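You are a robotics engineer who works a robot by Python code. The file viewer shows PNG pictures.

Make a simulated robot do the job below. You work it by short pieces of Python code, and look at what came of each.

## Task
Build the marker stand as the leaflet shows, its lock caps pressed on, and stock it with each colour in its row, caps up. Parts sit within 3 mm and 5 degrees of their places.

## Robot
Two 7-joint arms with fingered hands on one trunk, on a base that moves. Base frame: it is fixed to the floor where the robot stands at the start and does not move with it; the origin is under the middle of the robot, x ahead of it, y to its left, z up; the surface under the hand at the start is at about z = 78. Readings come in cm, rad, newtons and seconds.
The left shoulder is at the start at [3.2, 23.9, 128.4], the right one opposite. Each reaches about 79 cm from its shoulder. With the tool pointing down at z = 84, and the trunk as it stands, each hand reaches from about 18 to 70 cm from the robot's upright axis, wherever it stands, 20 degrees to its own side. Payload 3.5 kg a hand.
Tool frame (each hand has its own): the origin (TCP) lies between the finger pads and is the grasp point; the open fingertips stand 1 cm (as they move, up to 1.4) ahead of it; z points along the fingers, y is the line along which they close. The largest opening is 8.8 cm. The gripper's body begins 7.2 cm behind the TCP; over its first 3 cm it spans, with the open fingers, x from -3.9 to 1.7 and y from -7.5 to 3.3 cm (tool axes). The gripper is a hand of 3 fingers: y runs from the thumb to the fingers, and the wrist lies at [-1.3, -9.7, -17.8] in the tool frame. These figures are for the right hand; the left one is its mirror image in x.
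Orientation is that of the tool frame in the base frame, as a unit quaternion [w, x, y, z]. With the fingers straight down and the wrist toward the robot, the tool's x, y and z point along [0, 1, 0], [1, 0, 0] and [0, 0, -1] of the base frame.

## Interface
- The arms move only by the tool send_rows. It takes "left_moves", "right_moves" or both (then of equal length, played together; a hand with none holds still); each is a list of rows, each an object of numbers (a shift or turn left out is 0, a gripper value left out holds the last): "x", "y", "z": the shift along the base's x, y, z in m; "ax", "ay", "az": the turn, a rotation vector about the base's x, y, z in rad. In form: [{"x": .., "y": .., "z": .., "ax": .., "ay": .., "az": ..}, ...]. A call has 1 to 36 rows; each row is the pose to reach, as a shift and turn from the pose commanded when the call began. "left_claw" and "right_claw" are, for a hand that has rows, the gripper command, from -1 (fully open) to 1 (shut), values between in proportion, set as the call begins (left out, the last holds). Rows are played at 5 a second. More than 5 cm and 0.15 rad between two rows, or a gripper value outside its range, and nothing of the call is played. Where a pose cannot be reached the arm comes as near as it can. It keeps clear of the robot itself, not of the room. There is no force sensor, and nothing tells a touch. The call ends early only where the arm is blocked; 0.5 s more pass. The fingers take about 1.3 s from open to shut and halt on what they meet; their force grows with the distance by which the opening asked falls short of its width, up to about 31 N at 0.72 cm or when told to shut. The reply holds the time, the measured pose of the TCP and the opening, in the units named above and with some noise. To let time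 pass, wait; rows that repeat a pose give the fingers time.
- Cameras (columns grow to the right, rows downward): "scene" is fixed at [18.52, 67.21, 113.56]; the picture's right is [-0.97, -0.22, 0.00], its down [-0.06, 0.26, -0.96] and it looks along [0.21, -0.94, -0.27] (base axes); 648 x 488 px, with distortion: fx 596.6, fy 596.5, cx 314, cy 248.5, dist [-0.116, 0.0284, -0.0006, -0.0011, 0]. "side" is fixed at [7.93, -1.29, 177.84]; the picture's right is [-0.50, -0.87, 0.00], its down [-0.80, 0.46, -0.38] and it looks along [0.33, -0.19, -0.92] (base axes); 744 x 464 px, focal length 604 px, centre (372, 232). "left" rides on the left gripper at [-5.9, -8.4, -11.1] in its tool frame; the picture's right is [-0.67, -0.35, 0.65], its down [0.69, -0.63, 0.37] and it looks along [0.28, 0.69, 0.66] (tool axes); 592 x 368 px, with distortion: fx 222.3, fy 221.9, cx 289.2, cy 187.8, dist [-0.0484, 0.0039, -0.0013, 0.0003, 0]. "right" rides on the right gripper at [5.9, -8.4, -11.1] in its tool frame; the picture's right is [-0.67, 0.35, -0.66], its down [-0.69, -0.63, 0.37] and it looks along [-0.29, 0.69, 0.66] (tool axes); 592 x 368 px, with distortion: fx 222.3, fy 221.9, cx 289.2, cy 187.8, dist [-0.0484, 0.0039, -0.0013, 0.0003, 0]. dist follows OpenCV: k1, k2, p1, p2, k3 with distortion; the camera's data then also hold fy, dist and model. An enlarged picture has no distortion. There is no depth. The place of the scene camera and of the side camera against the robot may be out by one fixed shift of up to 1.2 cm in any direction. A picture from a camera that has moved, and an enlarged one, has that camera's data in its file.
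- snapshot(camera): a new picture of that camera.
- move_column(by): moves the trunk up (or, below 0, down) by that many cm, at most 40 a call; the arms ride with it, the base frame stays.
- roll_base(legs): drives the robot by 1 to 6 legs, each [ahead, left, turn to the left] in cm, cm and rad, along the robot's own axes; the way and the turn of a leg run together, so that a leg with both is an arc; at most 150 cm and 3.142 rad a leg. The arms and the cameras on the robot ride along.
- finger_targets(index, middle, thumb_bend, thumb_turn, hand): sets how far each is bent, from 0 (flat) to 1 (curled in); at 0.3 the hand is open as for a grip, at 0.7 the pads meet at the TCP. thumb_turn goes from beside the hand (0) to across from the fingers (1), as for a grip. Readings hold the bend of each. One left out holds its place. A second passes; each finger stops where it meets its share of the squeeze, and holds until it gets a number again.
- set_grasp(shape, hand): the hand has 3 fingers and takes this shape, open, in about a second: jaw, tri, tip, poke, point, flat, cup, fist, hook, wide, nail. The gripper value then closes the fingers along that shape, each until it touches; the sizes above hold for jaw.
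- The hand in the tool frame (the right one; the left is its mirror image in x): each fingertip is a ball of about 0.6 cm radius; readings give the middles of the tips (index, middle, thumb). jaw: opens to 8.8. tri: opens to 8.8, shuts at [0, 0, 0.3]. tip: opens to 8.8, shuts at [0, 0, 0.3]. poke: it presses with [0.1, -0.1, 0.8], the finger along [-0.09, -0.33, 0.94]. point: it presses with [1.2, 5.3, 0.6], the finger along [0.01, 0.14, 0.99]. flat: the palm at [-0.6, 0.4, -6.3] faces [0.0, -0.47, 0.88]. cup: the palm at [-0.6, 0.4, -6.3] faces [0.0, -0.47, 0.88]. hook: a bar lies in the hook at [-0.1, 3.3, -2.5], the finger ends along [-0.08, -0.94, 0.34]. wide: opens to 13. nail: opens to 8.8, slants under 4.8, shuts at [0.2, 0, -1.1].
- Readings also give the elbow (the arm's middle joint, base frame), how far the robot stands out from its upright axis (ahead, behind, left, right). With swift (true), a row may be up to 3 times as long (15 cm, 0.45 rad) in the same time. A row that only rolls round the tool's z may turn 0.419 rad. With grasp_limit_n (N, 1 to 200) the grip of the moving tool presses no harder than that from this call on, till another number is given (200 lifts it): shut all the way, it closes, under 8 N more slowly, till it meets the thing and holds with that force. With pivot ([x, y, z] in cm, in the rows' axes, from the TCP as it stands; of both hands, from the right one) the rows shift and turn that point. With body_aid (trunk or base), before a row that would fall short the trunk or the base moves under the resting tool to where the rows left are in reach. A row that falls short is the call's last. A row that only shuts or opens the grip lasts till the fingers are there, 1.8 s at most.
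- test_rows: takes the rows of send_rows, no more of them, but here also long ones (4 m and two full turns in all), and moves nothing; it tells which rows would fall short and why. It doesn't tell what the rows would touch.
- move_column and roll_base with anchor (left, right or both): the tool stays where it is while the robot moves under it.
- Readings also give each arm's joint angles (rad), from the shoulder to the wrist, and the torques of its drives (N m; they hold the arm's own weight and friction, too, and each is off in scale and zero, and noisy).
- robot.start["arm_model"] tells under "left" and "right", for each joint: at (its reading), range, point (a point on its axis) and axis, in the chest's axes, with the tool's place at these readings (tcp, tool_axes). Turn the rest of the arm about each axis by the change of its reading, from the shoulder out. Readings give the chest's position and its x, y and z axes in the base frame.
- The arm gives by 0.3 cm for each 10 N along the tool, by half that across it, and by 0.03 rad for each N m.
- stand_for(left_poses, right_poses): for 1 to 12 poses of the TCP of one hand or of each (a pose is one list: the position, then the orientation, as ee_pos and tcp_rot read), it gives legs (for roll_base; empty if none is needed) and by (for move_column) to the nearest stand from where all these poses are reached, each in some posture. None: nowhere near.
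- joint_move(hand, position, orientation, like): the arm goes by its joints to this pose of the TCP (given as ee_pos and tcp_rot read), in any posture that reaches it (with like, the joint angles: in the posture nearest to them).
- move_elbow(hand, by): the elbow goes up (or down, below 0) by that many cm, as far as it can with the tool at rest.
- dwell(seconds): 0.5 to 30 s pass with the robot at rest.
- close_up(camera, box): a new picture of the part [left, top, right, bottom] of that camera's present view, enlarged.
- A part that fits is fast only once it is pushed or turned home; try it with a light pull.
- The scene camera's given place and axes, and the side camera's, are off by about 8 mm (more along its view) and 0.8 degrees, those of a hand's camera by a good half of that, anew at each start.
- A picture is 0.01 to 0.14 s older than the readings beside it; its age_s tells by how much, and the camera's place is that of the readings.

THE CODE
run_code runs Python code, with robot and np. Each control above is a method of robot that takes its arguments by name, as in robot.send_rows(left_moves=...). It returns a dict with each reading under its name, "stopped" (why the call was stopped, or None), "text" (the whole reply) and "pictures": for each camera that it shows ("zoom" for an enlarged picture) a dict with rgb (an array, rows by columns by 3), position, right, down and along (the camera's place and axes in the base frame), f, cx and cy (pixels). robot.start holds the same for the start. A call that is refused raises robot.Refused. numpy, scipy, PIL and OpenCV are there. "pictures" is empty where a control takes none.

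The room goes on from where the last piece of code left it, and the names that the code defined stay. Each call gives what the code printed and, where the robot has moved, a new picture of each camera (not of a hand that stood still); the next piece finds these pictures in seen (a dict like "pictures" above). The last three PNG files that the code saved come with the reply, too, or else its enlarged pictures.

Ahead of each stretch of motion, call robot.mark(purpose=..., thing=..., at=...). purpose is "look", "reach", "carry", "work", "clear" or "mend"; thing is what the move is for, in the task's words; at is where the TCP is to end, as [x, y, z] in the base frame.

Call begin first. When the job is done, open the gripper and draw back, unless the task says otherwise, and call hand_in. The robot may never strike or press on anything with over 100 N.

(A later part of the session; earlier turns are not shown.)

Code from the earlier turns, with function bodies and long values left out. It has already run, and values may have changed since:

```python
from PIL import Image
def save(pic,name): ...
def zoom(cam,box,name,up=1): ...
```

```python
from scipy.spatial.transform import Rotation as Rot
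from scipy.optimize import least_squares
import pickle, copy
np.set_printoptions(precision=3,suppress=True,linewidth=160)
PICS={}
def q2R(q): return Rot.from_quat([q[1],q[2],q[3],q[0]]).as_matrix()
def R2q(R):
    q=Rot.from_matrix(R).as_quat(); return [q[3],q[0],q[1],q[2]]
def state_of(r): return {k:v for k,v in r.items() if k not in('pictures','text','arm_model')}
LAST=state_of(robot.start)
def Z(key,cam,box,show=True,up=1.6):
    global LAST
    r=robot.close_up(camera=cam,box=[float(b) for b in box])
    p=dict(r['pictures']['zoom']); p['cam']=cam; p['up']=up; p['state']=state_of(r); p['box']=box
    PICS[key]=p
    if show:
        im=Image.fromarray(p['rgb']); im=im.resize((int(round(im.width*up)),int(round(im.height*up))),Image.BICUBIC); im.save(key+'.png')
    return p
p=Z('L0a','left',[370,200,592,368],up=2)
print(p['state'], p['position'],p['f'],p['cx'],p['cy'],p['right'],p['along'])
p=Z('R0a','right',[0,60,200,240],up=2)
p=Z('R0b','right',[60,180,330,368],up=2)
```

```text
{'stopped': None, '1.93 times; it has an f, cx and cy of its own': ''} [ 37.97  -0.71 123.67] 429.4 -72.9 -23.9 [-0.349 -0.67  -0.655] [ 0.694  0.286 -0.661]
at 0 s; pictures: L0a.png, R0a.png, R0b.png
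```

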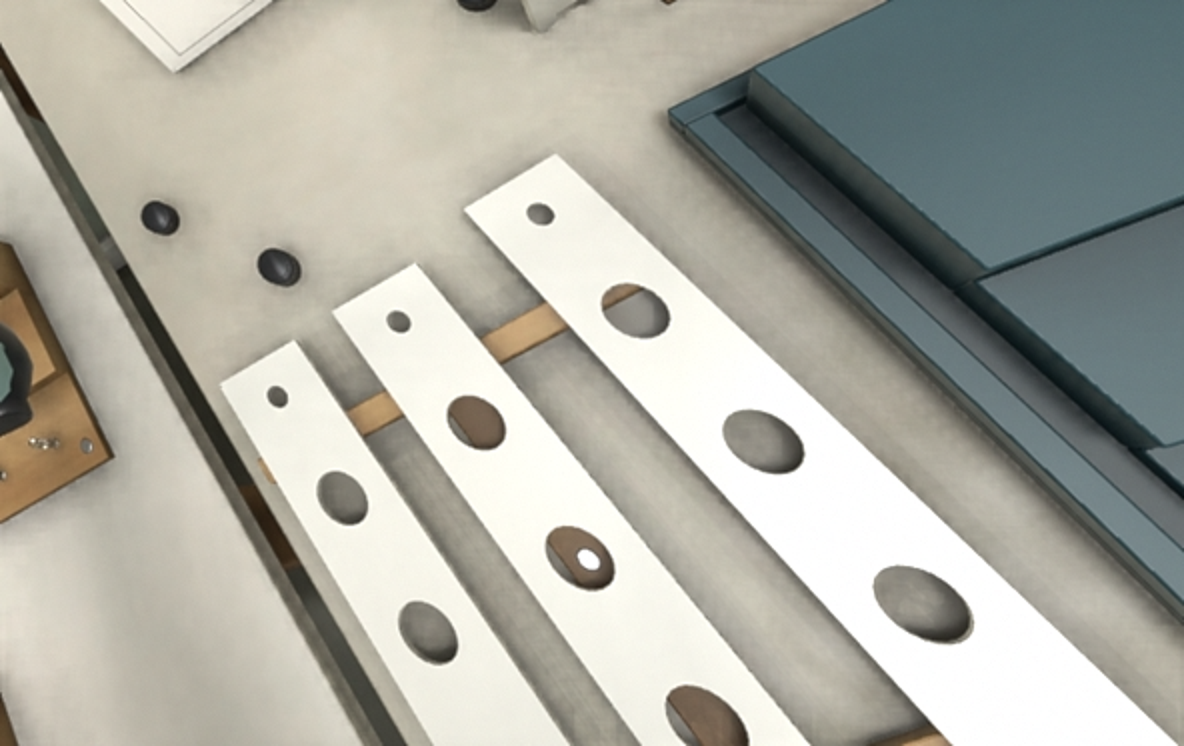

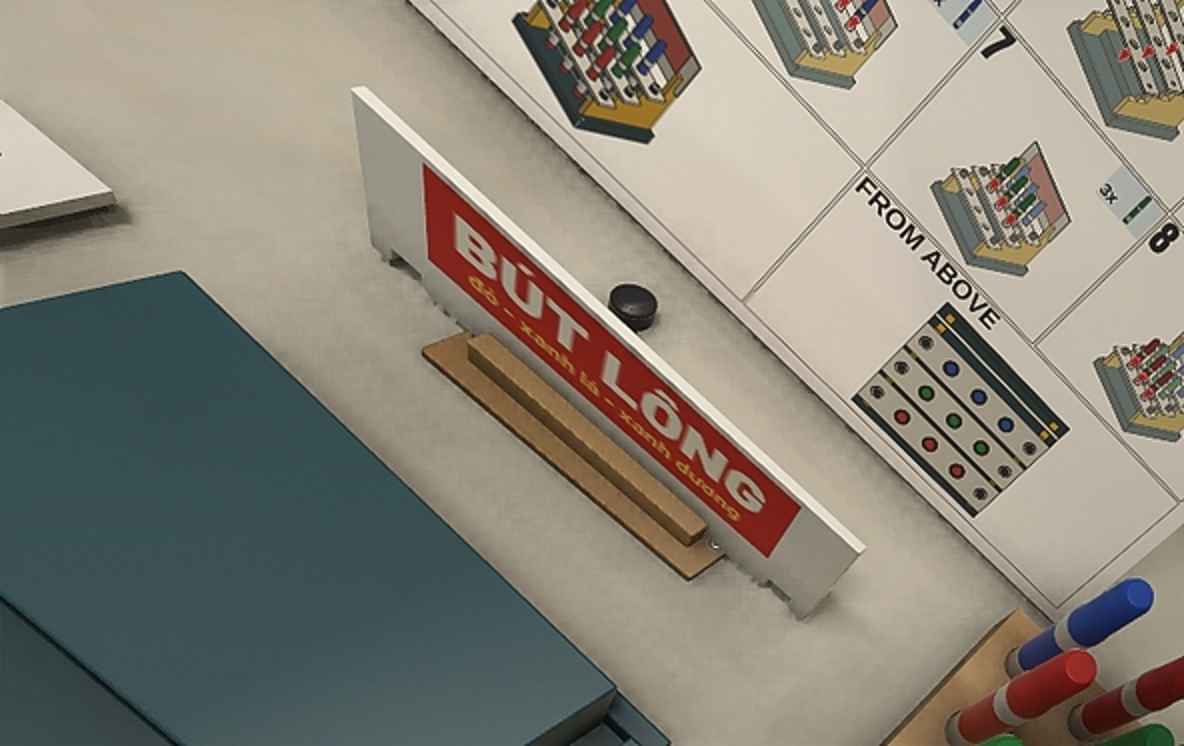

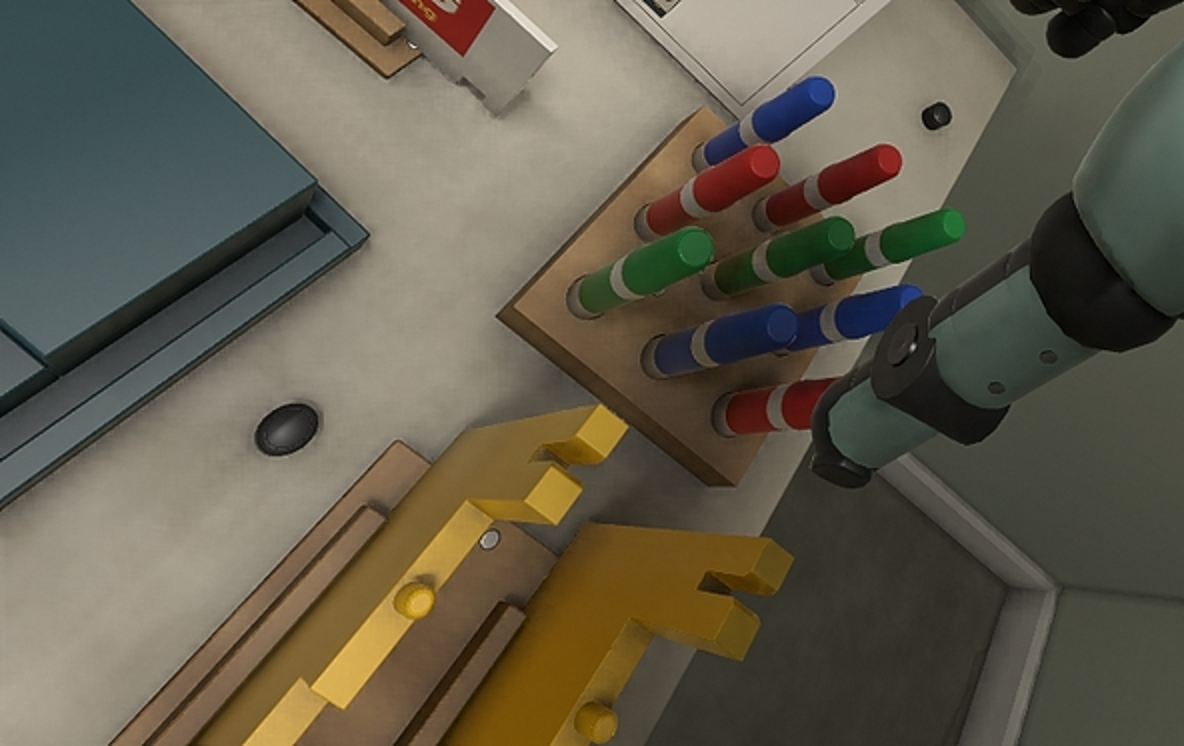

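```python
for k,c,b in [('Sb','side',[290,205,470,365]),('Sp','side',[430,150,580,305]),('Ss','side',[170,255,350,440]),
 ('Cp','scene',[300,170,440,295]),('Cb','scene',[190,235,410,350]),('Cs','scene',[100,300,400,440]),
 ('Sm','side',[395,65,525,215]),('Cm','scene',[230,185,330,280]),('Sg','side',[270,165,410,250])]:
    Z(k,c,b,show=False)
for k in PICS:
    PICS[k]['state']=LAST; print(k,PICS[k]['rgb'].shape,PICS[k]['f'],PICS[k]['cx'],PICS[k]['cy'])
def Z(key,cam,box,show=True,up=None):
    r=robot.close_up(camera=cam,box=[float(b) for b in box])
    if up is None: up=1.6 if cam in('side','scene') else 2
    p=dict(r['pictures']['zoom']); p['cam']=cam; p['up']=up; p['state']=LAST; p['box']=box
    PICS[key]=p
    if show:
        im=Image.fromarray(p['rgb']); im=im.resize((int(round(im.width*up)),int(round(im.height*up))),Image.BICUBIC); im.save(key+'.png')
    return p
OBS={}
def ob(key,**kw):
    for n,uv in kw.items(): OBS[(key,n)]=np.array(uv,float)/PICS[key]['up']
ob('Sb',tBL=(300,220),tBR=(713,69),tFR=(787,238),tFL=(366,395),mFL=(415,528),mFR=(833,367),rBL=(249,259),rBR=(750,77),rFR=(937,481),rFL=(409,683),
   s3FL=(49,336),s3FR=(149,290),s3a=(114,347),s3b=(157,442),s3c=(207,552),s3d=(259,666),cap5=(888,176))
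ob('Cb',tBL=(307,367),tBR=(503,230),tFR=(686,250),tFL=(519,396),mFL=(662,479),mFR=(809,319),rBL=(256,511),rFL=(817,600),rFR=(972,375),
   s3FR=(183,575),s3FL=(125,628),s3NR=(862,657),s3NL=(837,723),s3a=(202,607),s3e=(794,681),s3b=(335,624),s3c=(489,643),s3d=(648,663),gTL=(86,308),gTR=(319,143),
   lTL=(119,289),lBL=(125,448),lTR=(296,168))
ob('Ss',s3FL=(603,90),s3FR=(690,51),s3NR=(887,478),s3NL=(796,523),s3a=(660,99),s3b=(697,181),s3c=(741,277),s3d=(785,375),s3e=(826,466),
   s2FL=(458,174),s2FR=(546,135),s2NR=(732,576),s2NL=(638,622),s2a=(514,185),s2b=(549,270),s2c=(591,368),s2d=(632,470),s2e=(670,564),
   s1FR=(413,200),s1NR=(593,650),s1NL=(498,697),s1a=(379,251),s1b=(413,338),s1c=(453,438),s1d=(494,542),s1e=(531,638),cap2=(416,130))
ob('Cs',s3FR=(451,254),s3FL=(410,294),s3NR=(942,313),s3NL=(924,361),s3a=(465,277),s3b=(561,289),s3c=(673,303),s3d=(787,317),s3e=(892,331),
   s2FR=(396,328),s2FL=(346,376),s2NR=(928,400),s2NL=(906,459),s2a=(409,356),s2b=(513,371),s2c=(634,387),s2d=(759,405),s2e=(873,422),
   s1FR=(326,404),s1FL=(268,460),s1NR=(900,486),s1NL=(874,554),s1a=(338,436),s1b=(449,453),s1c=(580,472),s1d=(715,493),s1e=(839,512),
   cap1=(82,416),cap2=(262,388),cap3=(316,219),cap4=(335,165))
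ob('L0a',s3FL=(465,209),s3FR=(556,154),s3a=(540,213),s3b=(635,310),s3c=(763,441),s3d=(923,604),s2FL=(333,313),s2FR=(415,263),s2a=(398,321),s2b=(475,422),s2c=(579,557),
   s1FL=(220,385),s1FR=(296,339),s1a=(277,396),s1b=(342,497),s1c=(428,632),tBL=(754,69),rBL=(668,109),cap1=(156,216),cap2=(276,265))
ob('R0a',tBL=(182,270),tBR=(615,688),gTL=(352,89),gTR=(859,553),lTL=(423,164),lBL=(429,258),lTR=(800,506),lBR=(768,557),cap4=(634,299),s3FR=(115,193),mk1=(1138,595),mk4=(1079,667))
ob('R0b',tBR=(315,183),tFR=(47,366),rBR=(370,235),mk1=(820,92),mk2=(887,159),mk3=(951,223),mk4=(764,161),mk5=(839,233),mk7=(697,246),mk8=(781,324),cap6=(938,112),cap5=(291,429),p1a=(416,601),p2a=(598,723),
   blkFL=(509,306))
ob('Sg',gTL=(131,501),gTR=(1053,93),lTL=(251,458),lBL=(279,561),lTR=(942,151),lBR=(940,266),cap3=(101,535),cap4=(325,332))
ob('Sm',mk1=(428,287),mk2=(531,243),mk3=(633,199),mk4=(485,379),mk5=(591,334),mk7=(544,473),mk8=(651,427),cap6=(447,86),blkFL=(487,682))
ob('Cm',mk1=(281,154),mk2=(344,121),mk3=(406,91),mk4=(451,164),mk5=(511,132),mk6=(565,100),mk7=(624,175),mk8=(677,141),mk9=(727,110))
ob('Sp',p1a=(492,315),p1b=(550,451),p1c=(609,586),p2a=(648,242),p2b=(705,377),p2c=(762,511),cap5=(299,445))
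ob('Cp',p1a=(394,292),p1b=(548,371),p1c=(704,451),p2a=(436,250),p2b=(583,325),p2c=(732,400))

CAL={c:np.zeros(6) for c in ['side','scene','left','right']}  # corrections in camera axes: t (cm), rotvec
def camRT(p,cal=None):
    cal=CAL if cal is None else cal
    R=np.array([p['right'],p['down'],p['along']]).T
    u,s,vt=np.linalg.svd(R); R=u@vt
    d=cal[p['cam']]
    return R@Rot.from_rotvec(d[3:]).as_matrix(), np.array(p['position'])+R@d[:3]
def proj(p,X,cal=None):
    R,t=camRT(p,cal); Y=(np.asarray(X)-t)@R
    return np.stack([p['f']*Y[...,0]/Y[...,2]+p['cx'],p['f']*Y[...,1]/Y[...,2]+p['cy']],-1)
def ray(p,uv,cal=None):
    R,t=camRT(p,cal); d=R@np.array([(uv[0]-p['cx'])/p['f'],(uv[1]-p['cy'])/p['f'],1]); return t,d/np.linalg.norm(d)
def onz(key,uv,z):
    p=PICS[key]; t,d=ray(p,np.array(uv)/p['up']); return t+d*(z-t[2])/d[2]
def tri_rays(rs):
    A=np.zeros((3,3));b=np.zeros(3)
    for t,d in rs:
        M=np.eye(3)-np.outer(d,d);A+=M;b+=M@t
    return np.linalg.solve(A,b)
names=sorted({n for k,n in OBS})
names=[n for n in names if len({PICS[k]['cam'] for k,m in OBS if m==n})>1]
P0={n:tri_rays([ray(PICS[k],uv) for (k,m),uv in OBS.items() if m==n]) for n in names}
cams=['side','scene','left','right']
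def unpack(x): return {c:x[6*i:6*i+6] for i,c in enumerate(cams)},{n:x[24+3*i:27+3*i] for i,n in enumerate(names)}
def res(x):
    cal,P=unpack(x); r=[]
    for (k,n),uv in OBS.items():
        if n in P: r+=list((proj(PICS[k],P[n],cal)-uv)/0.7)
    for c in cams:
        s=(0.8,0.01) if c in('side','scene') else (0.3,0.005)
        r+=list(cal[c][:3]/s[0])+list(cal[c][3:]/s[1])
    return np.array(r)
x0=np.concatenate([np.zeros(24)]+[P0[n] for n in names])
s=least_squares(res,x0,loss='soft_l1')
cal,P=unpack(s.x)
for c in cams: print(c,cal[c][:3],np.degrees(cal[c][3:]))
for n in names: print(n,P[n],[ (k,np.round(np.linalg.norm(proj(PICS[k],P[n],cal)-uv),1).item()) for (k,m),uv in OBS.items() if m==n])
CAL.update(cal)
```

```text
L0a (373, 592, 3) 429.4 -72.9 -23.9
R0a (373, 592, 3) 417.9 646.8 264.3
R0b (373, 592, 3) 402.5 484.8 14.1
Sb (464, 744, 3) 1752.0 348.8 78.3
Sp (464, 744, 3) 1808.5 -26.1 245.5
Ss (464, 744, 3) 1515.3 652.9 -57.7
Cp (488, 648, 3) 2310.6 105.1 306.2
Cb (488, 648, 3) 1744.1 365.1 113.9
Cs (488, 648, 3) 1259.0 463.4 -18.5
Sm (464, 744, 3) 1868.8 99.8 516.6
Cm (488, 648, 3) 3051.7 498.5 325.7
Sg (464, 744, 3) 3210.6 542.1 362.2
side [-0.902 -0.526 -0.017] [ 0.28  -0.265 -0.279]
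scene [-0.647  1.132  0.056] [ 0.197  0.479 -0.235]
left [ 0.035 -0.095 -0.152] [ 0.005  0.058 -0.001]
right [-0.096  0.049 -0.066] [ 0.49  -0.154  0.066]
blkFL [ 43.727 -33.68   80.928] [('R0b', 1.2), ('Sm', 0.6)]
cap1 [54.796 10.802 78.872] [('Cs', 0.2), ('L0a', 0.3)]
cap2 [49.657  7.431 78.849] [('Ss', 0.7), ('Cs', 0.4), ('L0a', 0.1)]
cap3 [54.199 -7.512 78.877] [('Cs', 0.7), ('Sg', 0.3)]
cap4 [ 56.092 -13.771  78.877] [('Cs', 0.0), ('R0a', 0.0), ('Sg', 0.0)]
cap5 [ 37.409 -31.045  78.719] [('Sb', 0.4), ('R0b', 1.7), ('Sp', 0.3)]
cap6 [ 67.891 -46.967  78.817] [('R0b', 1.1), ('Sm', 0.3)]
gTL [51.164 -7.831 86.237] [('Cb', 2.8), ('R0a', 0.9), ('Sg', 0.6)]
gTR [ 50.102 -28.04   86.29 ] [('Cb', 0.1), ('R0a', 0.4), ('Sg', 0.2)]
lBL [ 51.001 -10.324  80.748] [('Cb', 0.4), ('R0a', 0.3), ('Sg', 0.1)]
lBR [ 50.203 -25.533  80.75 ] [('R0a', 0.5), ('Sg', 0.2)]
lTL [ 50.968 -10.331  85.999] [('Cb', 0.4), ('R0a', 0.6), ('Sg', 0.3)]
lTR [ 50.178 -25.5    86.009] [('Cb', 0.4), ('R0a', 0.6), ('Sg', 0.2)]
mFL [33.338 -8.533 81.983] [('Sb', 0.0), ('Cb', 0.0)]
mFR [ 31.172 -24.38   82.06 ] [('Sb', 0.1), ('Cb', 0.1)]
mk1 [ 53.902 -36.416  90.924] [('R0a', 0.5), ('R0b', 0.3), ('Sm', 0.2), ('Cm', 0.5)]
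mk2 [ 53.675 -40.416  90.961] [('R0b', 0.3), ('Sm', 0.4), ('Cm', 0.5)]
mk3 [ 53.41  -44.448  90.98 ] [('R0b', 0.2), ('Sm', 0.3), ('Cm', 0.3)]
mk4 [ 49.837 -36.181  90.946] [('R0a', 0.2), ('R0b', 0.4), ('Sm', 0.3), ('Cm', 0.0)]
mk5 [ 49.584 -40.251  90.932] [('R0b', 1.0), ('Sm', 0.4), ('Cm', 0.1)]
mk7 [ 45.792 -36.003  90.932] [('R0b', 1.3), ('Sm', 0.3), ('Cm', 0.4)]
mk8 [ 45.55  -40.047  90.947] [('R0b', 0.4), ('Sm', 0.8), ('Cm', 0.2)]
p1a [ 35.073 -35.828  89.612] [('R0b', 0.5), ('Sp', 0.4), ('Cp', 0.4)]
p1b [ 30.537 -35.568  87.587] [('Sp', 0.0), ('Cp', 0.0)]
p1c [ 25.974 -35.34   85.557] [('Sp', 0.1), ('Cp', 0.1)]
p2a [ 34.76  -41.877  89.644] [('R0b', 1.3), ('Sp', 1.0), ('Cp', 0.2)]
p2b [ 30.2   -41.66   87.607] [('Sp', 0.0), ('Cp', 0.0)]
p2c [ 25.626 -41.382  85.613] [('Sp', 0.2), ('Cp', 0.2)]
rBL [45.924 -8.159 79.937] [('Sb', 0.2), ('Cb', 0.4), ('L0a', 0.3)]
rBR [ 43.159 -28.244  79.856] [('Sb', 0.0), ('R0b', 0.0)]
rFL [28.318 -5.517 79.923] [('Sb', 14.9), ('Cb', 1.8)]
rFR [ 26.069 -25.897  79.908] [('Sb', 1.5), ('Cb', 9.0)]
s1FL [46.891 12.812 79.266] [('Cs', 0.0), ('L0a', 0.1)]
s1FR [46.668  8.722 79.243] [('Ss', 0.3), ('Cs', 0.3), ('L0a', 0.6)]
s1NL [26.633 13.892 79.241] [('Ss', 0.2), ('Cs', 0.1)]
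s1NR [26.404  9.908 79.345] [('Ss', 0.0), ('Cs', 0.0)]
s1a [45.302 10.86  79.312] [('Ss', 0.2), ('Cs', 0.4), ('L0a', 0.4)]
s1b [41.249 11.091 79.299] [('Ss', 0.1), ('Cs', 0.1), ('L0a', 0.2)]
s1c [36.667 11.325 79.316] [('Ss', 0.2), ('Cs', 0.1), ('L0a', 0.2)]
s1d [32.105 11.585 79.293] [('Ss', 0.1), ('Cs', 0.0)]
s1e [28.04  11.843 79.298] [('Ss', 0.3), ('Cs', 0.3)]
s2FL [46.77   6.644 79.271] [('Ss', 0.3), ('Cs', 0.4), ('L0a', 0.7)]
s2FR [46.507  2.646 79.316] [('Ss', 0.2), ('Cs', 0.2), ('L0a', 0.4)]
s2NL [26.498  7.923 79.225] [('Ss', 0.3), ('Cs', 0.3)]
s2NR [26.266  3.906 79.362] [('Ss', 0.2), ('Cs', 0.2)]
s2a [45.154  4.752 79.328] [('Ss', 0.1), ('Cs', 0.1), ('L0a', 0.2)]
s2b [41.095  5.008 79.318] [('Ss', 0.1), ('Cs', 0.1), ('L0a', 0.2)]
s2c [36.528  5.249 79.335] [('Ss', 0.3), ('Cs', 0.1), ('L0a', 0.2)]
s2d [31.952  5.562 79.341] [('Ss', 0.0), ('Cs', 0.0)]
s2e [27.899  5.846 79.323] [('Ss', 0.2), ('Cs', 0.2)]
s3FL [47.11  -0.352 79.355] [('Sb', 0.5), ('Cb', 0.6), ('Ss', 0.4), ('Cs', 0.7), ('L0a', 0.2)]
s3FR [46.91  -4.396 79.295] [('Sb', 0.1), ('Cb', 0.4), ('Ss', 0.7), ('Cs', 0.3), ('L0a', 0.4), ('R0a', 0.6)]
s3NL [26.832  0.76  79.279] [('Cb', 0.2), ('Ss', 0.4), ('Cs', 0.2)]
s3NR [26.651 -3.236 79.367] [('Cb', 0.1), ('Ss', 0.4), ('Cs', 0.1)]
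s3a [45.54  -2.281 79.344] [('Sb', 0.3), ('Cb', 0.2), ('Ss', 0.2), ('Cs', 0.2), ('L0a', 0.2)]
s3b [41.483 -2.058 79.34 ] [('Sb', 0.2), ('Cb', 0.1), ('Ss', 0.4), ('Cs', 0.3), ('L0a', 0.2)]
s3c [36.909 -1.815 79.342] [('Sb', 0.1), ('Cb', 0.2), ('Ss', 0.2), ('Cs', 0.0), ('L0a', 0.1)]
s3d [32.342 -1.57  79.345] [('Sb', 0.4), ('Cb', 0.2), ('Ss', 0.3), ('Cs', 0.5), ('L0a', 0.3)]
s3e [28.276 -1.318 79.351] [('Cb', 0.2), ('Ss', 0.3), ('Cs', 0.5)]
tBL [ 44.805 -10.086  84.043] [('Sb', 0.6), ('Cb', 0.2), ('L0a', 0.7), ('R0a', 0.5)]
tBR [ 42.578 -26.03   84.037] [('Sb', 1.0), ('Cb', 0.2), ('R0a', 0.2), ('R0b', 0.6)]
tFL [37.852 -9.129 84.006] [('Sb', 0.2), ('Cb', 0.1)]
tFR [ 35.668 -25.105  84.011] [('Sb', 1.8), ('Cb', 0.7), ('R0b', 4.6)]
at 0 s; pictures: 026_zoom.png, 027_zoom.png, 028_zoom.png
```

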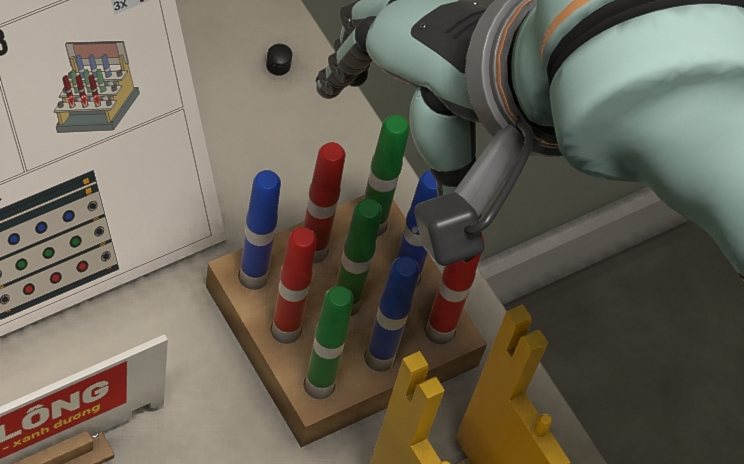

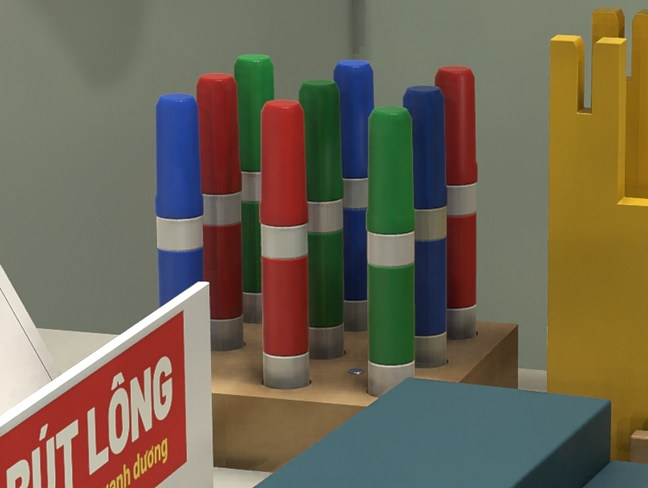

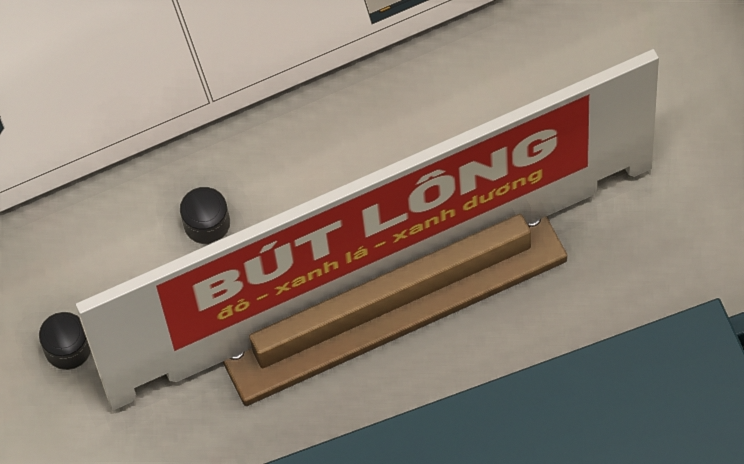

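```python
Z('Ch','scene',[115,0,255,105]);Z('Ch2','scene',[245,55,345,135]);Z('Rh','right',[220,130,400,330])
def tips(st,h):
    R=q2R(st[h+'_tcp_rot']); return np.array(st[h+'_ee_pos'])+np.array(st[h+'_fingertips'])@R.T
print(proj(PICS['Ch'],tips(LAST,'left'))*1.6, proj(PICS['Ch2'],tips(LAST,'right'))*1.6, proj(PICS['Rh'],tips(LAST,'right'))*2, proj(PICS['Sm'],tips(LAST,'right'))*1.6)
```

```text
[[305.149 631.618]
 [247.856 638.576]
 [882.911 623.707]] [[356.995 651.996]
 [370.793 655.655]
 [889.362 658.968]] [[555.947 192.664]
 [594.567 234.653]
 [364.038 634.469]] [[534.172 159.439]
 [573.847 137.972]
 [739.68  410.449]]
at 0 s; pictures: Ch.png, Ch2.png, Rh.png
```

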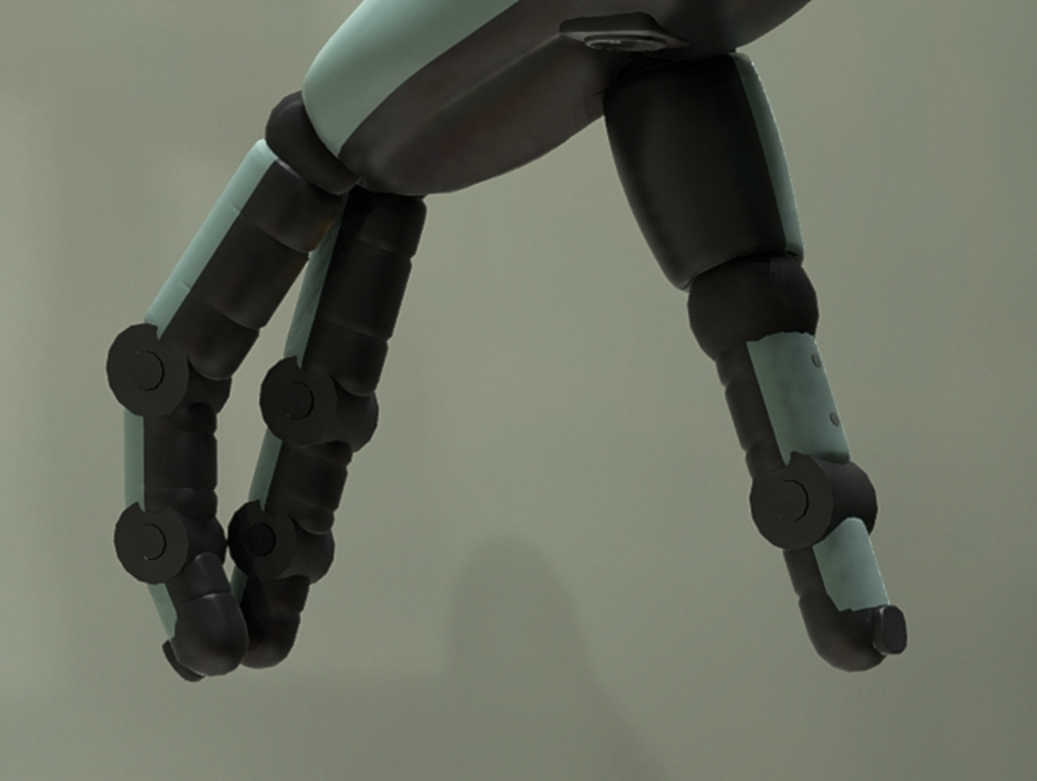

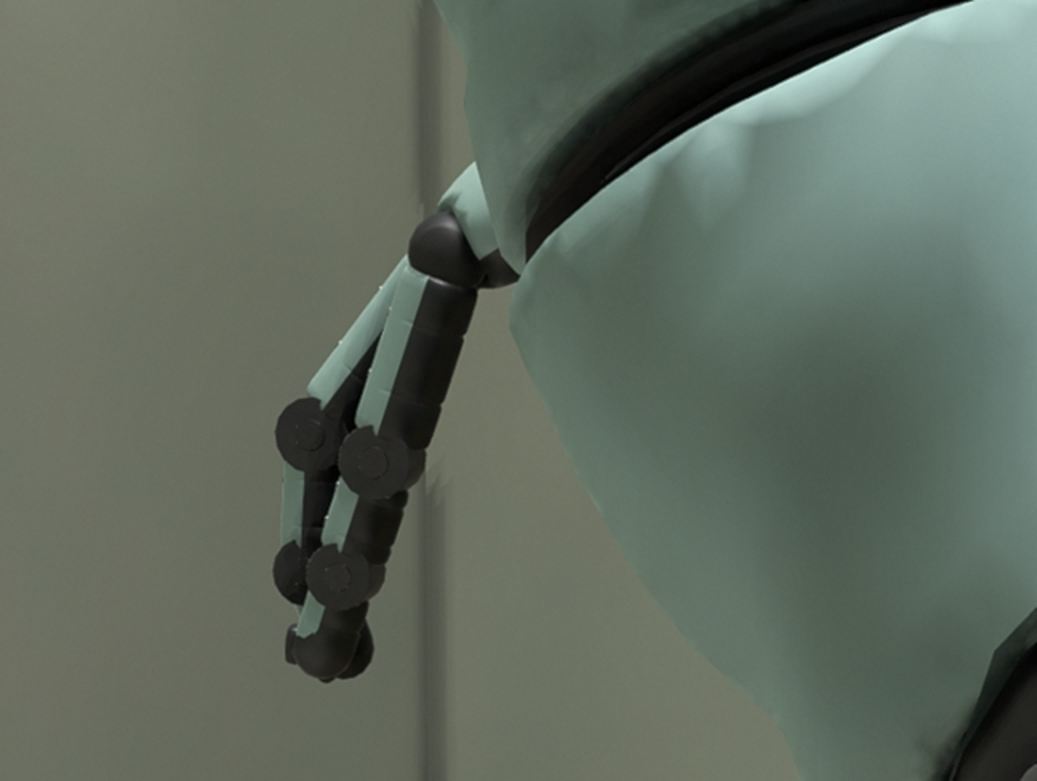

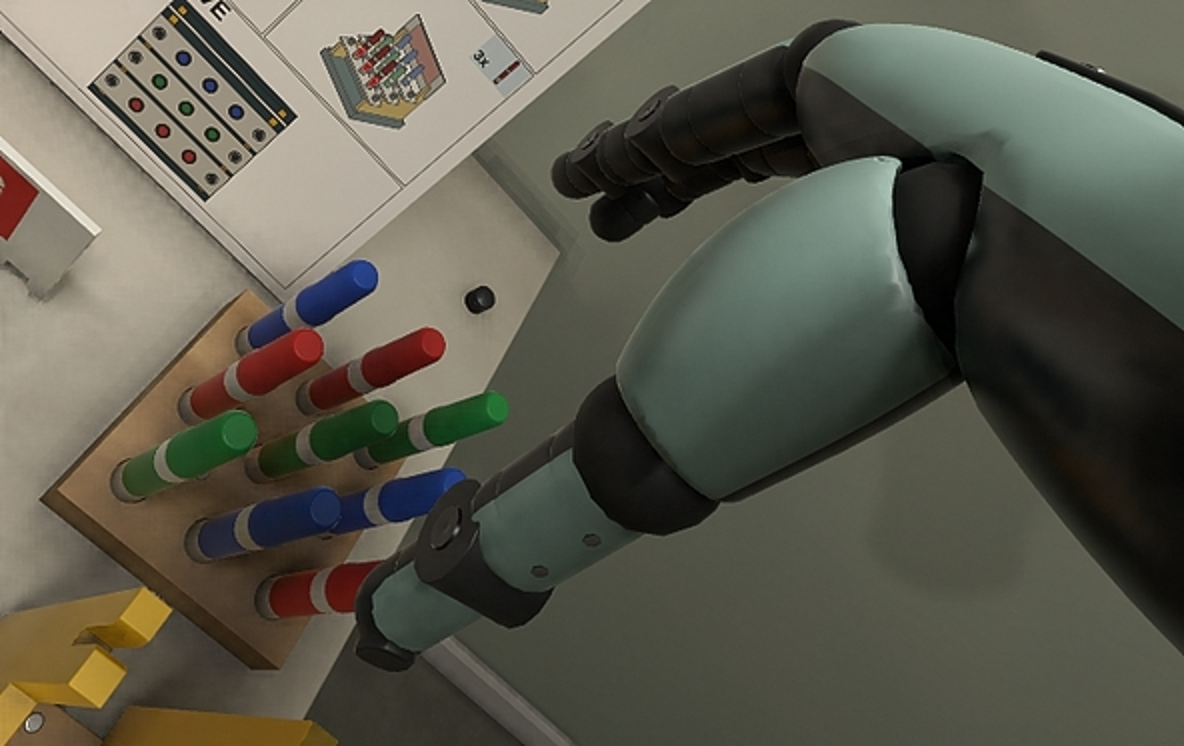

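```python
Z('Lh','left',[220,150,360,320]);Z('Rh2','right',[235,150,375,320]);Z('Sh','side',[430,50,510,110])
print(proj(PICS['Lh'],tips(LAST,'left'))*2,proj(PICS['Rh2'],tips(LAST,'right'))*2,proj(PICS['Sh'],tips(LAST,'right'))*1.6)
```

```text
[[535.734 133.067]
 [487.935 179.594]
 [745.968 654.603]] [[572.58  140.321]
 [618.277 190.004]
 [345.505 663.083]] [[ 318.79   584.197]
 [ 417.977  530.529]
 [ 832.56  1211.723]]
at 0 s; pictures: Lh.png, Rh2.png, Sh.png
```

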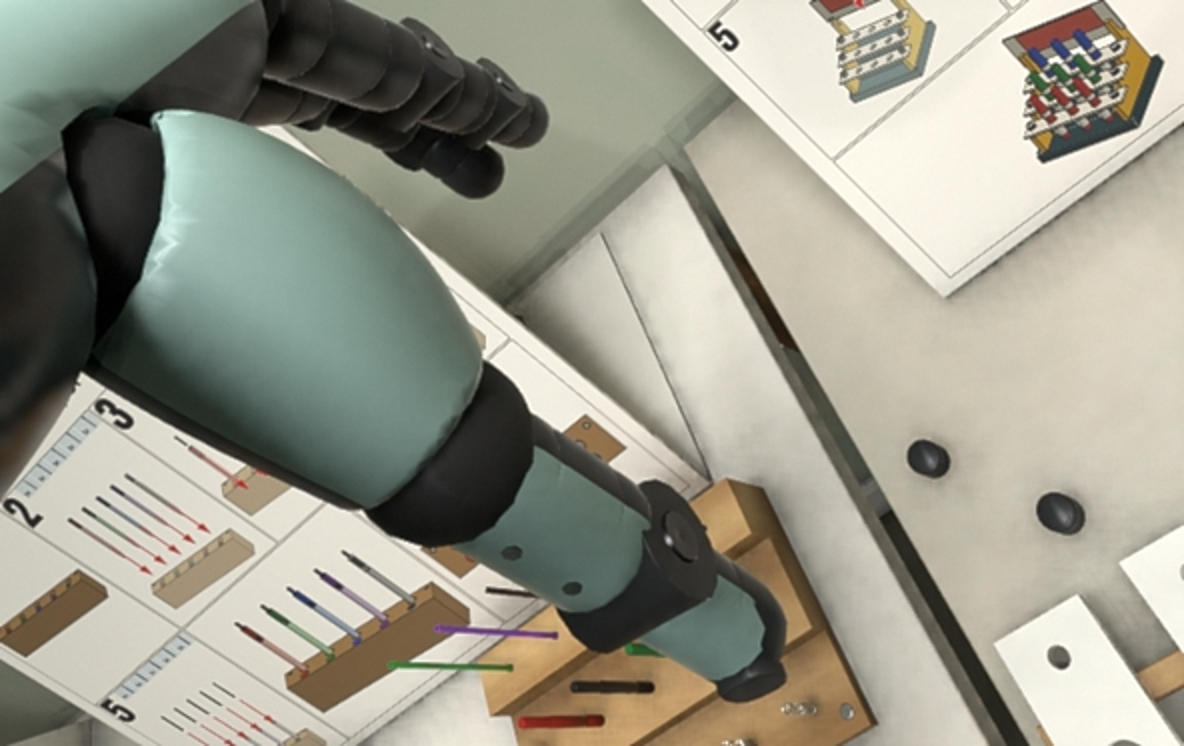

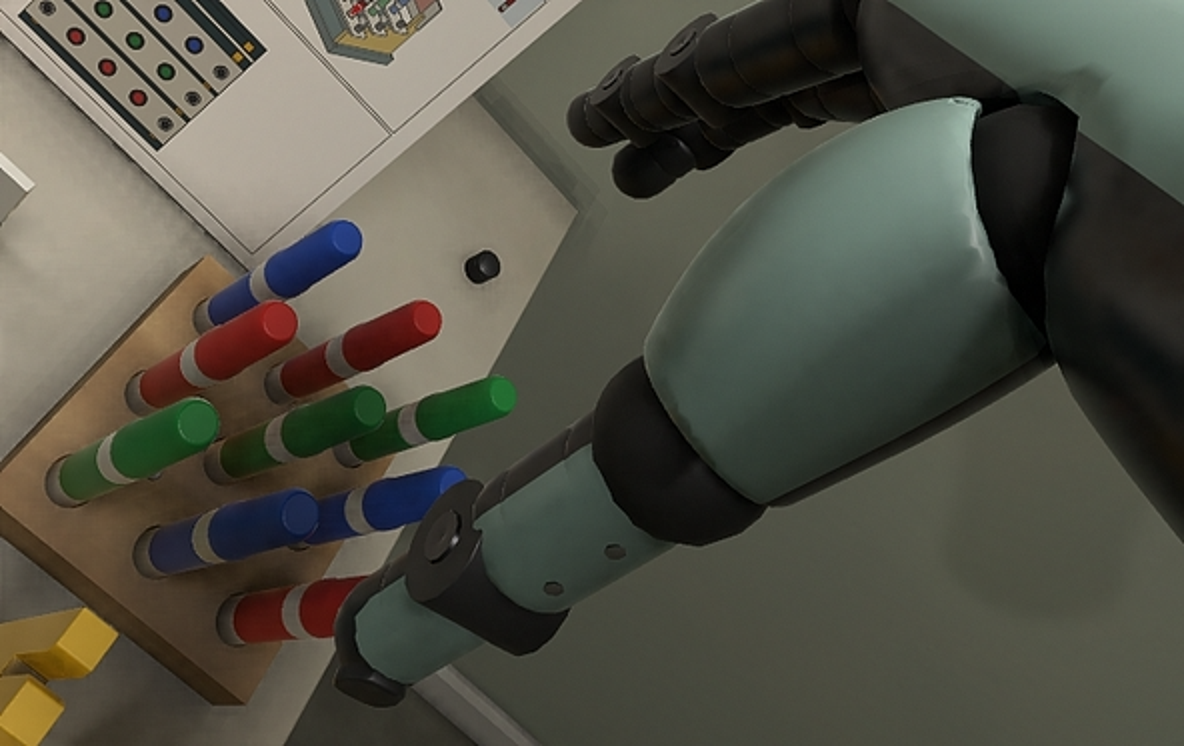

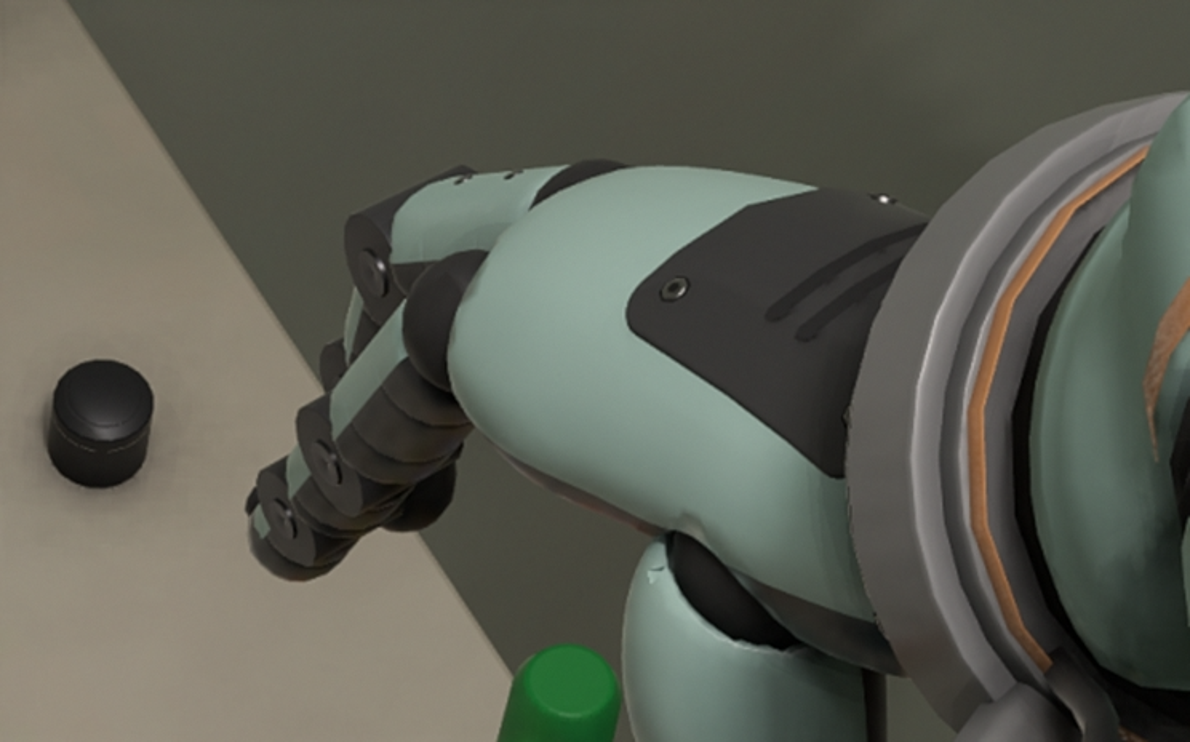

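```python
for k in [('Sb','rFL'),('Cb','rFR'),('R0b','tFR'),('Cb','gTL'),('Sb','rFR'),('Cb','rFL'),('R0b','cap5')]: OBS.pop(k,None)
ob('Lh',Li0=(520,119),Lm0=(472,167)); ob('Rh2',Ri0=(596,119),Rm0=(643,167)); ob('Sh',Ri0=(298,532),Rm0=(406,483))
ob('Ch',Li0=(267,635),Lm0=(210,637),Lt0=(843,628)); ob('Ch2',Ri0=(324,651),Rm0=(345,650))
KNOWN={}
for h,c in(('left','L'),('right','R')):
    for n,x in zip('imt',tips(LAST,h)): KNOWN[c+n+'0']=(x,0.07)
LEVEL=[['s1a','s1b','s1c','s1d','s1e','s2a','s2b','s2c','s2d','s2e','s3a','s3b','s3c','s3d','s3e'],['mk1','mk2','mk3','mk4','mk5','mk7','mk8'],['cap1','cap2','cap3','cap4','cap6'],['tBL','tBR','tFL','tFR'],['lTL','lTR']]
DIST=[]
def bundle(verbose=True):
    global P,names
    allnames=sorted({n for k,n in OBS})
    byn={n:[(k,uv) for (k,m),uv in OBS.items() if m==n] for n in allnames}
    names=[n for n in allnames if n in KNOWN or len({tuple(PICS[k]['position']) for k,_ in byn[n]})>1]
    P0={n:(KNOWN[n][0] if n in KNOWN else tri_rays([ray(PICS[k],uv) for k,uv in byn[n]])) for n in names}
    idx={n:i for i,n in enumerate(names)}
    byk={}
    for (k,n),uv in OBS.items():
        if n in idx: byk.setdefault(k,[]).append((idx[n],uv))
    byk={k:(np.array([a for a,b in v]),np.array([b for a,b in v])) for k,v in byk.items()}
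    def res(x):
        cal={c:x[6*i:6*i+6] for i,c in enumerate(cams)}; X=x[24:].reshape(-1,3); r=[]
        for k,(ii,uv) in byk.items():
            sig=np.array([2.0 if names[i] in KNOWN else 0.6 for i in ii])[:,None]
            r+=list(((proj(PICS[k],X[ii],cal)-uv)/sig).ravel())
        for c in cams:
            s=(0.9,0.01) if c in('side','scene') else (0.3,0.005)
            r+=list(cal[c][:3]/s[0])+list(cal[c][3:]/s[1])
        for n,(x_,s_) in KNOWN.items():
            if n in idx: r+=list((X[idx[n]]-x_)/s_)
        for g in LEVEL:
            z=X[[idx[n] for n in g],2]; r+=list((z-z.mean())/0.03)
        for a,b,d,s_ in DIST: r.append((np.linalg.norm(X[idx[a]]-X[idx[b]])-d)/s_)
        return np.array(r)
    x0=np.concatenate([CAL[c] for c in cams]+[P0[n] for n in names])
    s=least_squares(res,x0,loss='soft_l1')
    for i,c in enumerate(cams): CAL[c]=s.x[6*i:6*i+6].copy(); print(c,CAL[c][:3],np.degrees(CAL[c][3:]))
    P={n:s.x[24+3*i:27+3*i] for i,n in enumerate(names)}
    if verbose:
      for n in names: print(n,P[n],[ (k,np.round(np.linalg.norm(proj(PICS[k],P[n])-uv),1).item()) for k,uv in byn[n]], (P[n]-KNOWN[n][0]) if n in KNOWN else '')
bundle()
d=lambda a,b: np.linalg.norm(P[a]-P[b])
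print(d('s3a','s3e'),d('s3b','s3d'),d('s3FL','s3NL'),d('s3FR','s3NR'),d('mk1','mk3'),d('mk1','mk7'),d('tBL','tBR'),d('p1a','p1c'),d('s1c','s2c'),d('p1a','p2a'))
```

```text
side [-0.437 -0.145  0.357] [ 0.237 -0.427 -0.224]
scene [-0.171  0.835  0.403] [ 0.052  0.501 -0.248]
left [ 0.363  0.137 -0.462] [-0.103  0.001  0.164]
right [-0.46   0.485 -0.396] [ 0.753 -0.168  0.22 ]
Li0 [ 51.405   4.686 112.45 ] [('Lh', 1.0), ('Ch', 0.9)] [ 0.005 -0.004 -0.02 ]
Lm0 [ 51.6     6.165 112.39 ] [('Lh', 0.7), ('Ch', 0.6)] [-0.02   0.005  0.03 ]
Lt0 [ 41.566   5.302 112.61 ] [('Ch', 0.9)] [ 0.036  0.012 -0.03 ]
Ri0 [ 48.268 -35.094 106.141] [('Rh2', 2.6), ('Sh', 0.4), ('Ch2', 1.3)] [ 0.069  0.006 -0.003]
Rm0 [ 48.316 -36.584 106.031] [('Rh2', 4.5), ('Sh', 1.0), ('Ch2', 0.6)] [-0.034 -0.015  0.039]
blkFL [ 43.179 -33.474  80.994] [('R0b', 1.2), ('Sm', 0.5)] 
cap1 [54.159 10.705 79.092] [('Cs', 0.3), ('L0a', 0.4)] 
cap2 [49.043  7.371 79.085] [('Ss', 0.6), ('Cs', 0.4), ('L0a', 0.1)] 
cap3 [53.555 -7.465 79.084] [('Cs', 0.6), ('Sg', 0.2)] 
cap4 [ 55.43  -13.678  79.082] [('Cs', 0.3), ('R0a', 0.2), ('Sg', 0.0)] 
cap6 [ 67.067 -46.569  79.086] [('R0b', 1.0), ('Sm', 0.3)] 
gTL [50.513 -7.806 86.483] [('R0a', 0.0), ('Sg', 0.0)] 
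gTR [ 49.477 -27.872  86.397] [('Cb', 0.2), ('R0a', 0.5), ('Sg', 0.2)] 
lBL [ 50.375 -10.262  80.937] [('Cb', 0.5), ('R0a', 0.3), ('Sg', 0.2)] 
lBR [ 49.595 -25.371  80.878] [('R0a', 0.6), ('Sg', 0.2)] 
lTL [ 50.338 -10.282  86.147] [('Cb', 0.5), ('R0a', 0.6), ('Sg', 0.2)] 
lTR [ 49.55  -25.347  86.135] [('Cb', 0.5), ('R0a', 0.4), ('Sg', 0.2)] 
mFL [32.826 -8.49  82.176] [('Sb', 0.1), ('Cb', 0.1)] 
mFR [ 30.671 -24.22   82.223] [('Sb', 0.0), ('Cb', 0.0)] 
mk1 [ 53.244 -36.199  90.986] [('R0a', 0.6), ('R0b', 0.5), ('Sm', 0.1), ('Cm', 0.6)] 
mk2 [ 53.023 -40.176  91.003] [('R0b', 0.4), ('Sm', 0.4), ('Cm', 0.5)] 
mk3 [ 52.76  -44.181  91.01 ] [('R0b', 0.1), ('Sm', 0.4), ('Cm', 0.4)] 
mk4 [ 49.209 -35.973  91.001] [('R0a', 0.3), ('R0b', 0.3), ('Sm', 0.2), ('Cm', 0.2)] 
mk5 [ 48.954 -40.     90.989] [('R0b', 0.7), ('Sm', 0.4), ('Cm', 0.2)] 
mk7 [ 45.189 -35.786  90.997] [('R0b', 1.1), ('Sm', 0.3), ('Cm', 0.3)] 
mk8 [ 44.948 -39.804  91.   ] [('R0b', 0.2), ('Sm', 0.8), ('Cm', 0.3)] 
p1a [ 34.549 -35.617  89.691] [('R0b', 0.5), ('Sp', 0.3), ('Cp', 0.3)] 
p1b [ 30.037 -35.337  87.689] [('Sp', 0.1), ('Cp', 0.1)] 
p1c [ 25.506 -35.103  85.678] [('Sp', 0.1), ('Cp', 0.1)] 
p2a [ 34.237 -41.604  89.714] [('R0b', 1.1), ('Sp', 1.0), ('Cp', 0.0)] 
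p2b [ 29.702 -41.381  87.697] [('Sp', 0.1), ('Cp', 0.1)] 
p2c [ 25.159 -41.096  85.722] [('Sp', 0.4), ('Cp', 0.3)] 
rBL [45.33  -8.113 80.135] [('Sb', 0.3), ('Cb', 0.5), ('L0a', 0.2)] 
rBR [ 42.609 -28.069  79.953] [('Sb', 0.0), ('R0b', 0.0)] 
s1FL [46.299 12.714 79.509] [('Cs', 0.1), ('L0a', 0.1)] 
s1FR [46.074  8.653 79.479] [('Ss', 0.4), ('Cs', 0.3), ('L0a', 0.6)] 
s1NL [26.17  13.783 79.499] [('Ss', 0.2), ('Cs', 0.2)] 
s1NR [25.942  9.825 79.595] [('Ss', 0.1), ('Cs', 0.1)] 
s1a [44.717 10.778 79.558] [('Ss', 0.2), ('Cs', 0.5), ('L0a', 0.3)] 
s1b [40.691 11.008 79.554] [('Ss', 0.1), ('Cs', 0.1), ('L0a', 0.2)] 
s1c [36.141 11.237 79.562] [('Ss', 0.2), ('Cs', 0.1), ('L0a', 0.2)] 
s1d [31.605 11.498 79.554] [('Ss', 0.1), ('Cs', 0.1)] 
s1e [27.567 11.75  79.557] [('Ss', 0.3), ('Cs', 0.3)] 
s2FL [46.176  6.588 79.503] [('Ss', 0.2), ('Cs', 0.4), ('L0a', 0.7)] 
s2FR [45.912  2.618 79.54 ] [('Ss', 0.2), ('Cs', 0.2), ('L0a', 0.4)] 
s2NL [26.035  7.855 79.472] [('Ss', 0.4), ('Cs', 0.3)] 
s2NR [25.804  3.866 79.601] [('Ss', 0.1), ('Cs', 0.1)] 
s2a [44.569  4.71  79.559] [('Ss', 0.1), ('Cs', 0.1), ('L0a', 0.2)] 
s2b [40.536  4.965 79.557] [('Ss', 0.1), ('Cs', 0.1), ('L0a', 0.2)] 
s2c [36.001  5.201 79.564] [('Ss', 0.2), ('Cs', 0.2), ('L0a', 0.3)] 
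s2d [31.455  5.507 79.567] [('Ss', 0.1), ('Cs', 0.2)] 
s2e [27.427  5.792 79.562] [('Ss', 0.2), ('Cs', 0.2)] 
s3FL [46.511 -0.359 79.573] [('Sb', 0.4), ('Cb', 0.5), ('Ss', 0.5), ('Cs', 0.8), ('L0a', 0.2)] 
s3FR [46.308 -4.372 79.507] [('Sb', 0.2), ('Cb', 0.4), ('Ss', 0.6), ('Cs', 0.3), ('L0a', 0.4), ('R0a', 0.6)] 
s3NL [26.363  0.744 79.512] [('Cb', 0.2), ('Ss', 0.6), ('Cs', 0.2)] 
s3NR [26.182 -3.225 79.592] [('Cb', 0.1), ('Ss', 0.2), ('Cs', 0.1)] 
s3a [44.95  -2.274 79.559] [('Sb', 0.2), ('Cb', 0.2), ('Ss', 0.3), ('Cs', 0.2), ('L0a', 0.1)] 
s3b [40.919 -2.053 79.559] [('Sb', 0.2), ('Cb', 0.2), ('Ss', 0.4), ('Cs', 0.3), ('L0a', 0.2)] 
s3c [36.377 -1.812 79.562] [('Sb', 0.1), ('Cb', 0.1), ('Ss', 0.2), ('Cs', 0.1), ('L0a', 0.0)] 
s3d [31.841 -1.57  79.565] [('Sb', 0.3), ('Cb', 0.1), ('Ss', 0.4), ('Cs', 0.4), ('L0a', 0.2)] 
s3e [27.799 -1.328 79.569] [('Cb', 0.4), ('Ss', 0.2), ('Cs', 0.5)] 
tBL [ 44.216 -10.038  84.2  ] [('Sb', 0.7), ('Cb', 0.0), ('L0a', 0.6), ('R0a', 0.2)] 
tBR [ 42.002 -25.882  84.181] [('Sb', 1.0), ('Cb', 0.4), ('R0a', 0.2), ('R0b', 0.7)] 
tFL [37.31  -9.085 84.187] [('Sb', 0.2), ('Cb', 0.2)] 
tFR [ 35.124 -24.832  84.199] [('Sb', 0.3), ('Cb', 0.4)] 
17.177212515730993 9.09052344012759 20.17815060495066 20.15910943921579 7.996486877175377 8.066123381196727 15.997409699968829 9.906799125421442 6.037777065140572 5.994853262290011
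at 0 s; pictures: none, as the robot has not moved
```

```python
Z('Sb1','side',[295,245,365,305]);Z('Sb2','side',[320,305,400,362]);Z('Sb3','side',[390,265,470,325])
```

```text
at 0 s; pictures: Sb1.png, Sb2.png, Sb3.png
```

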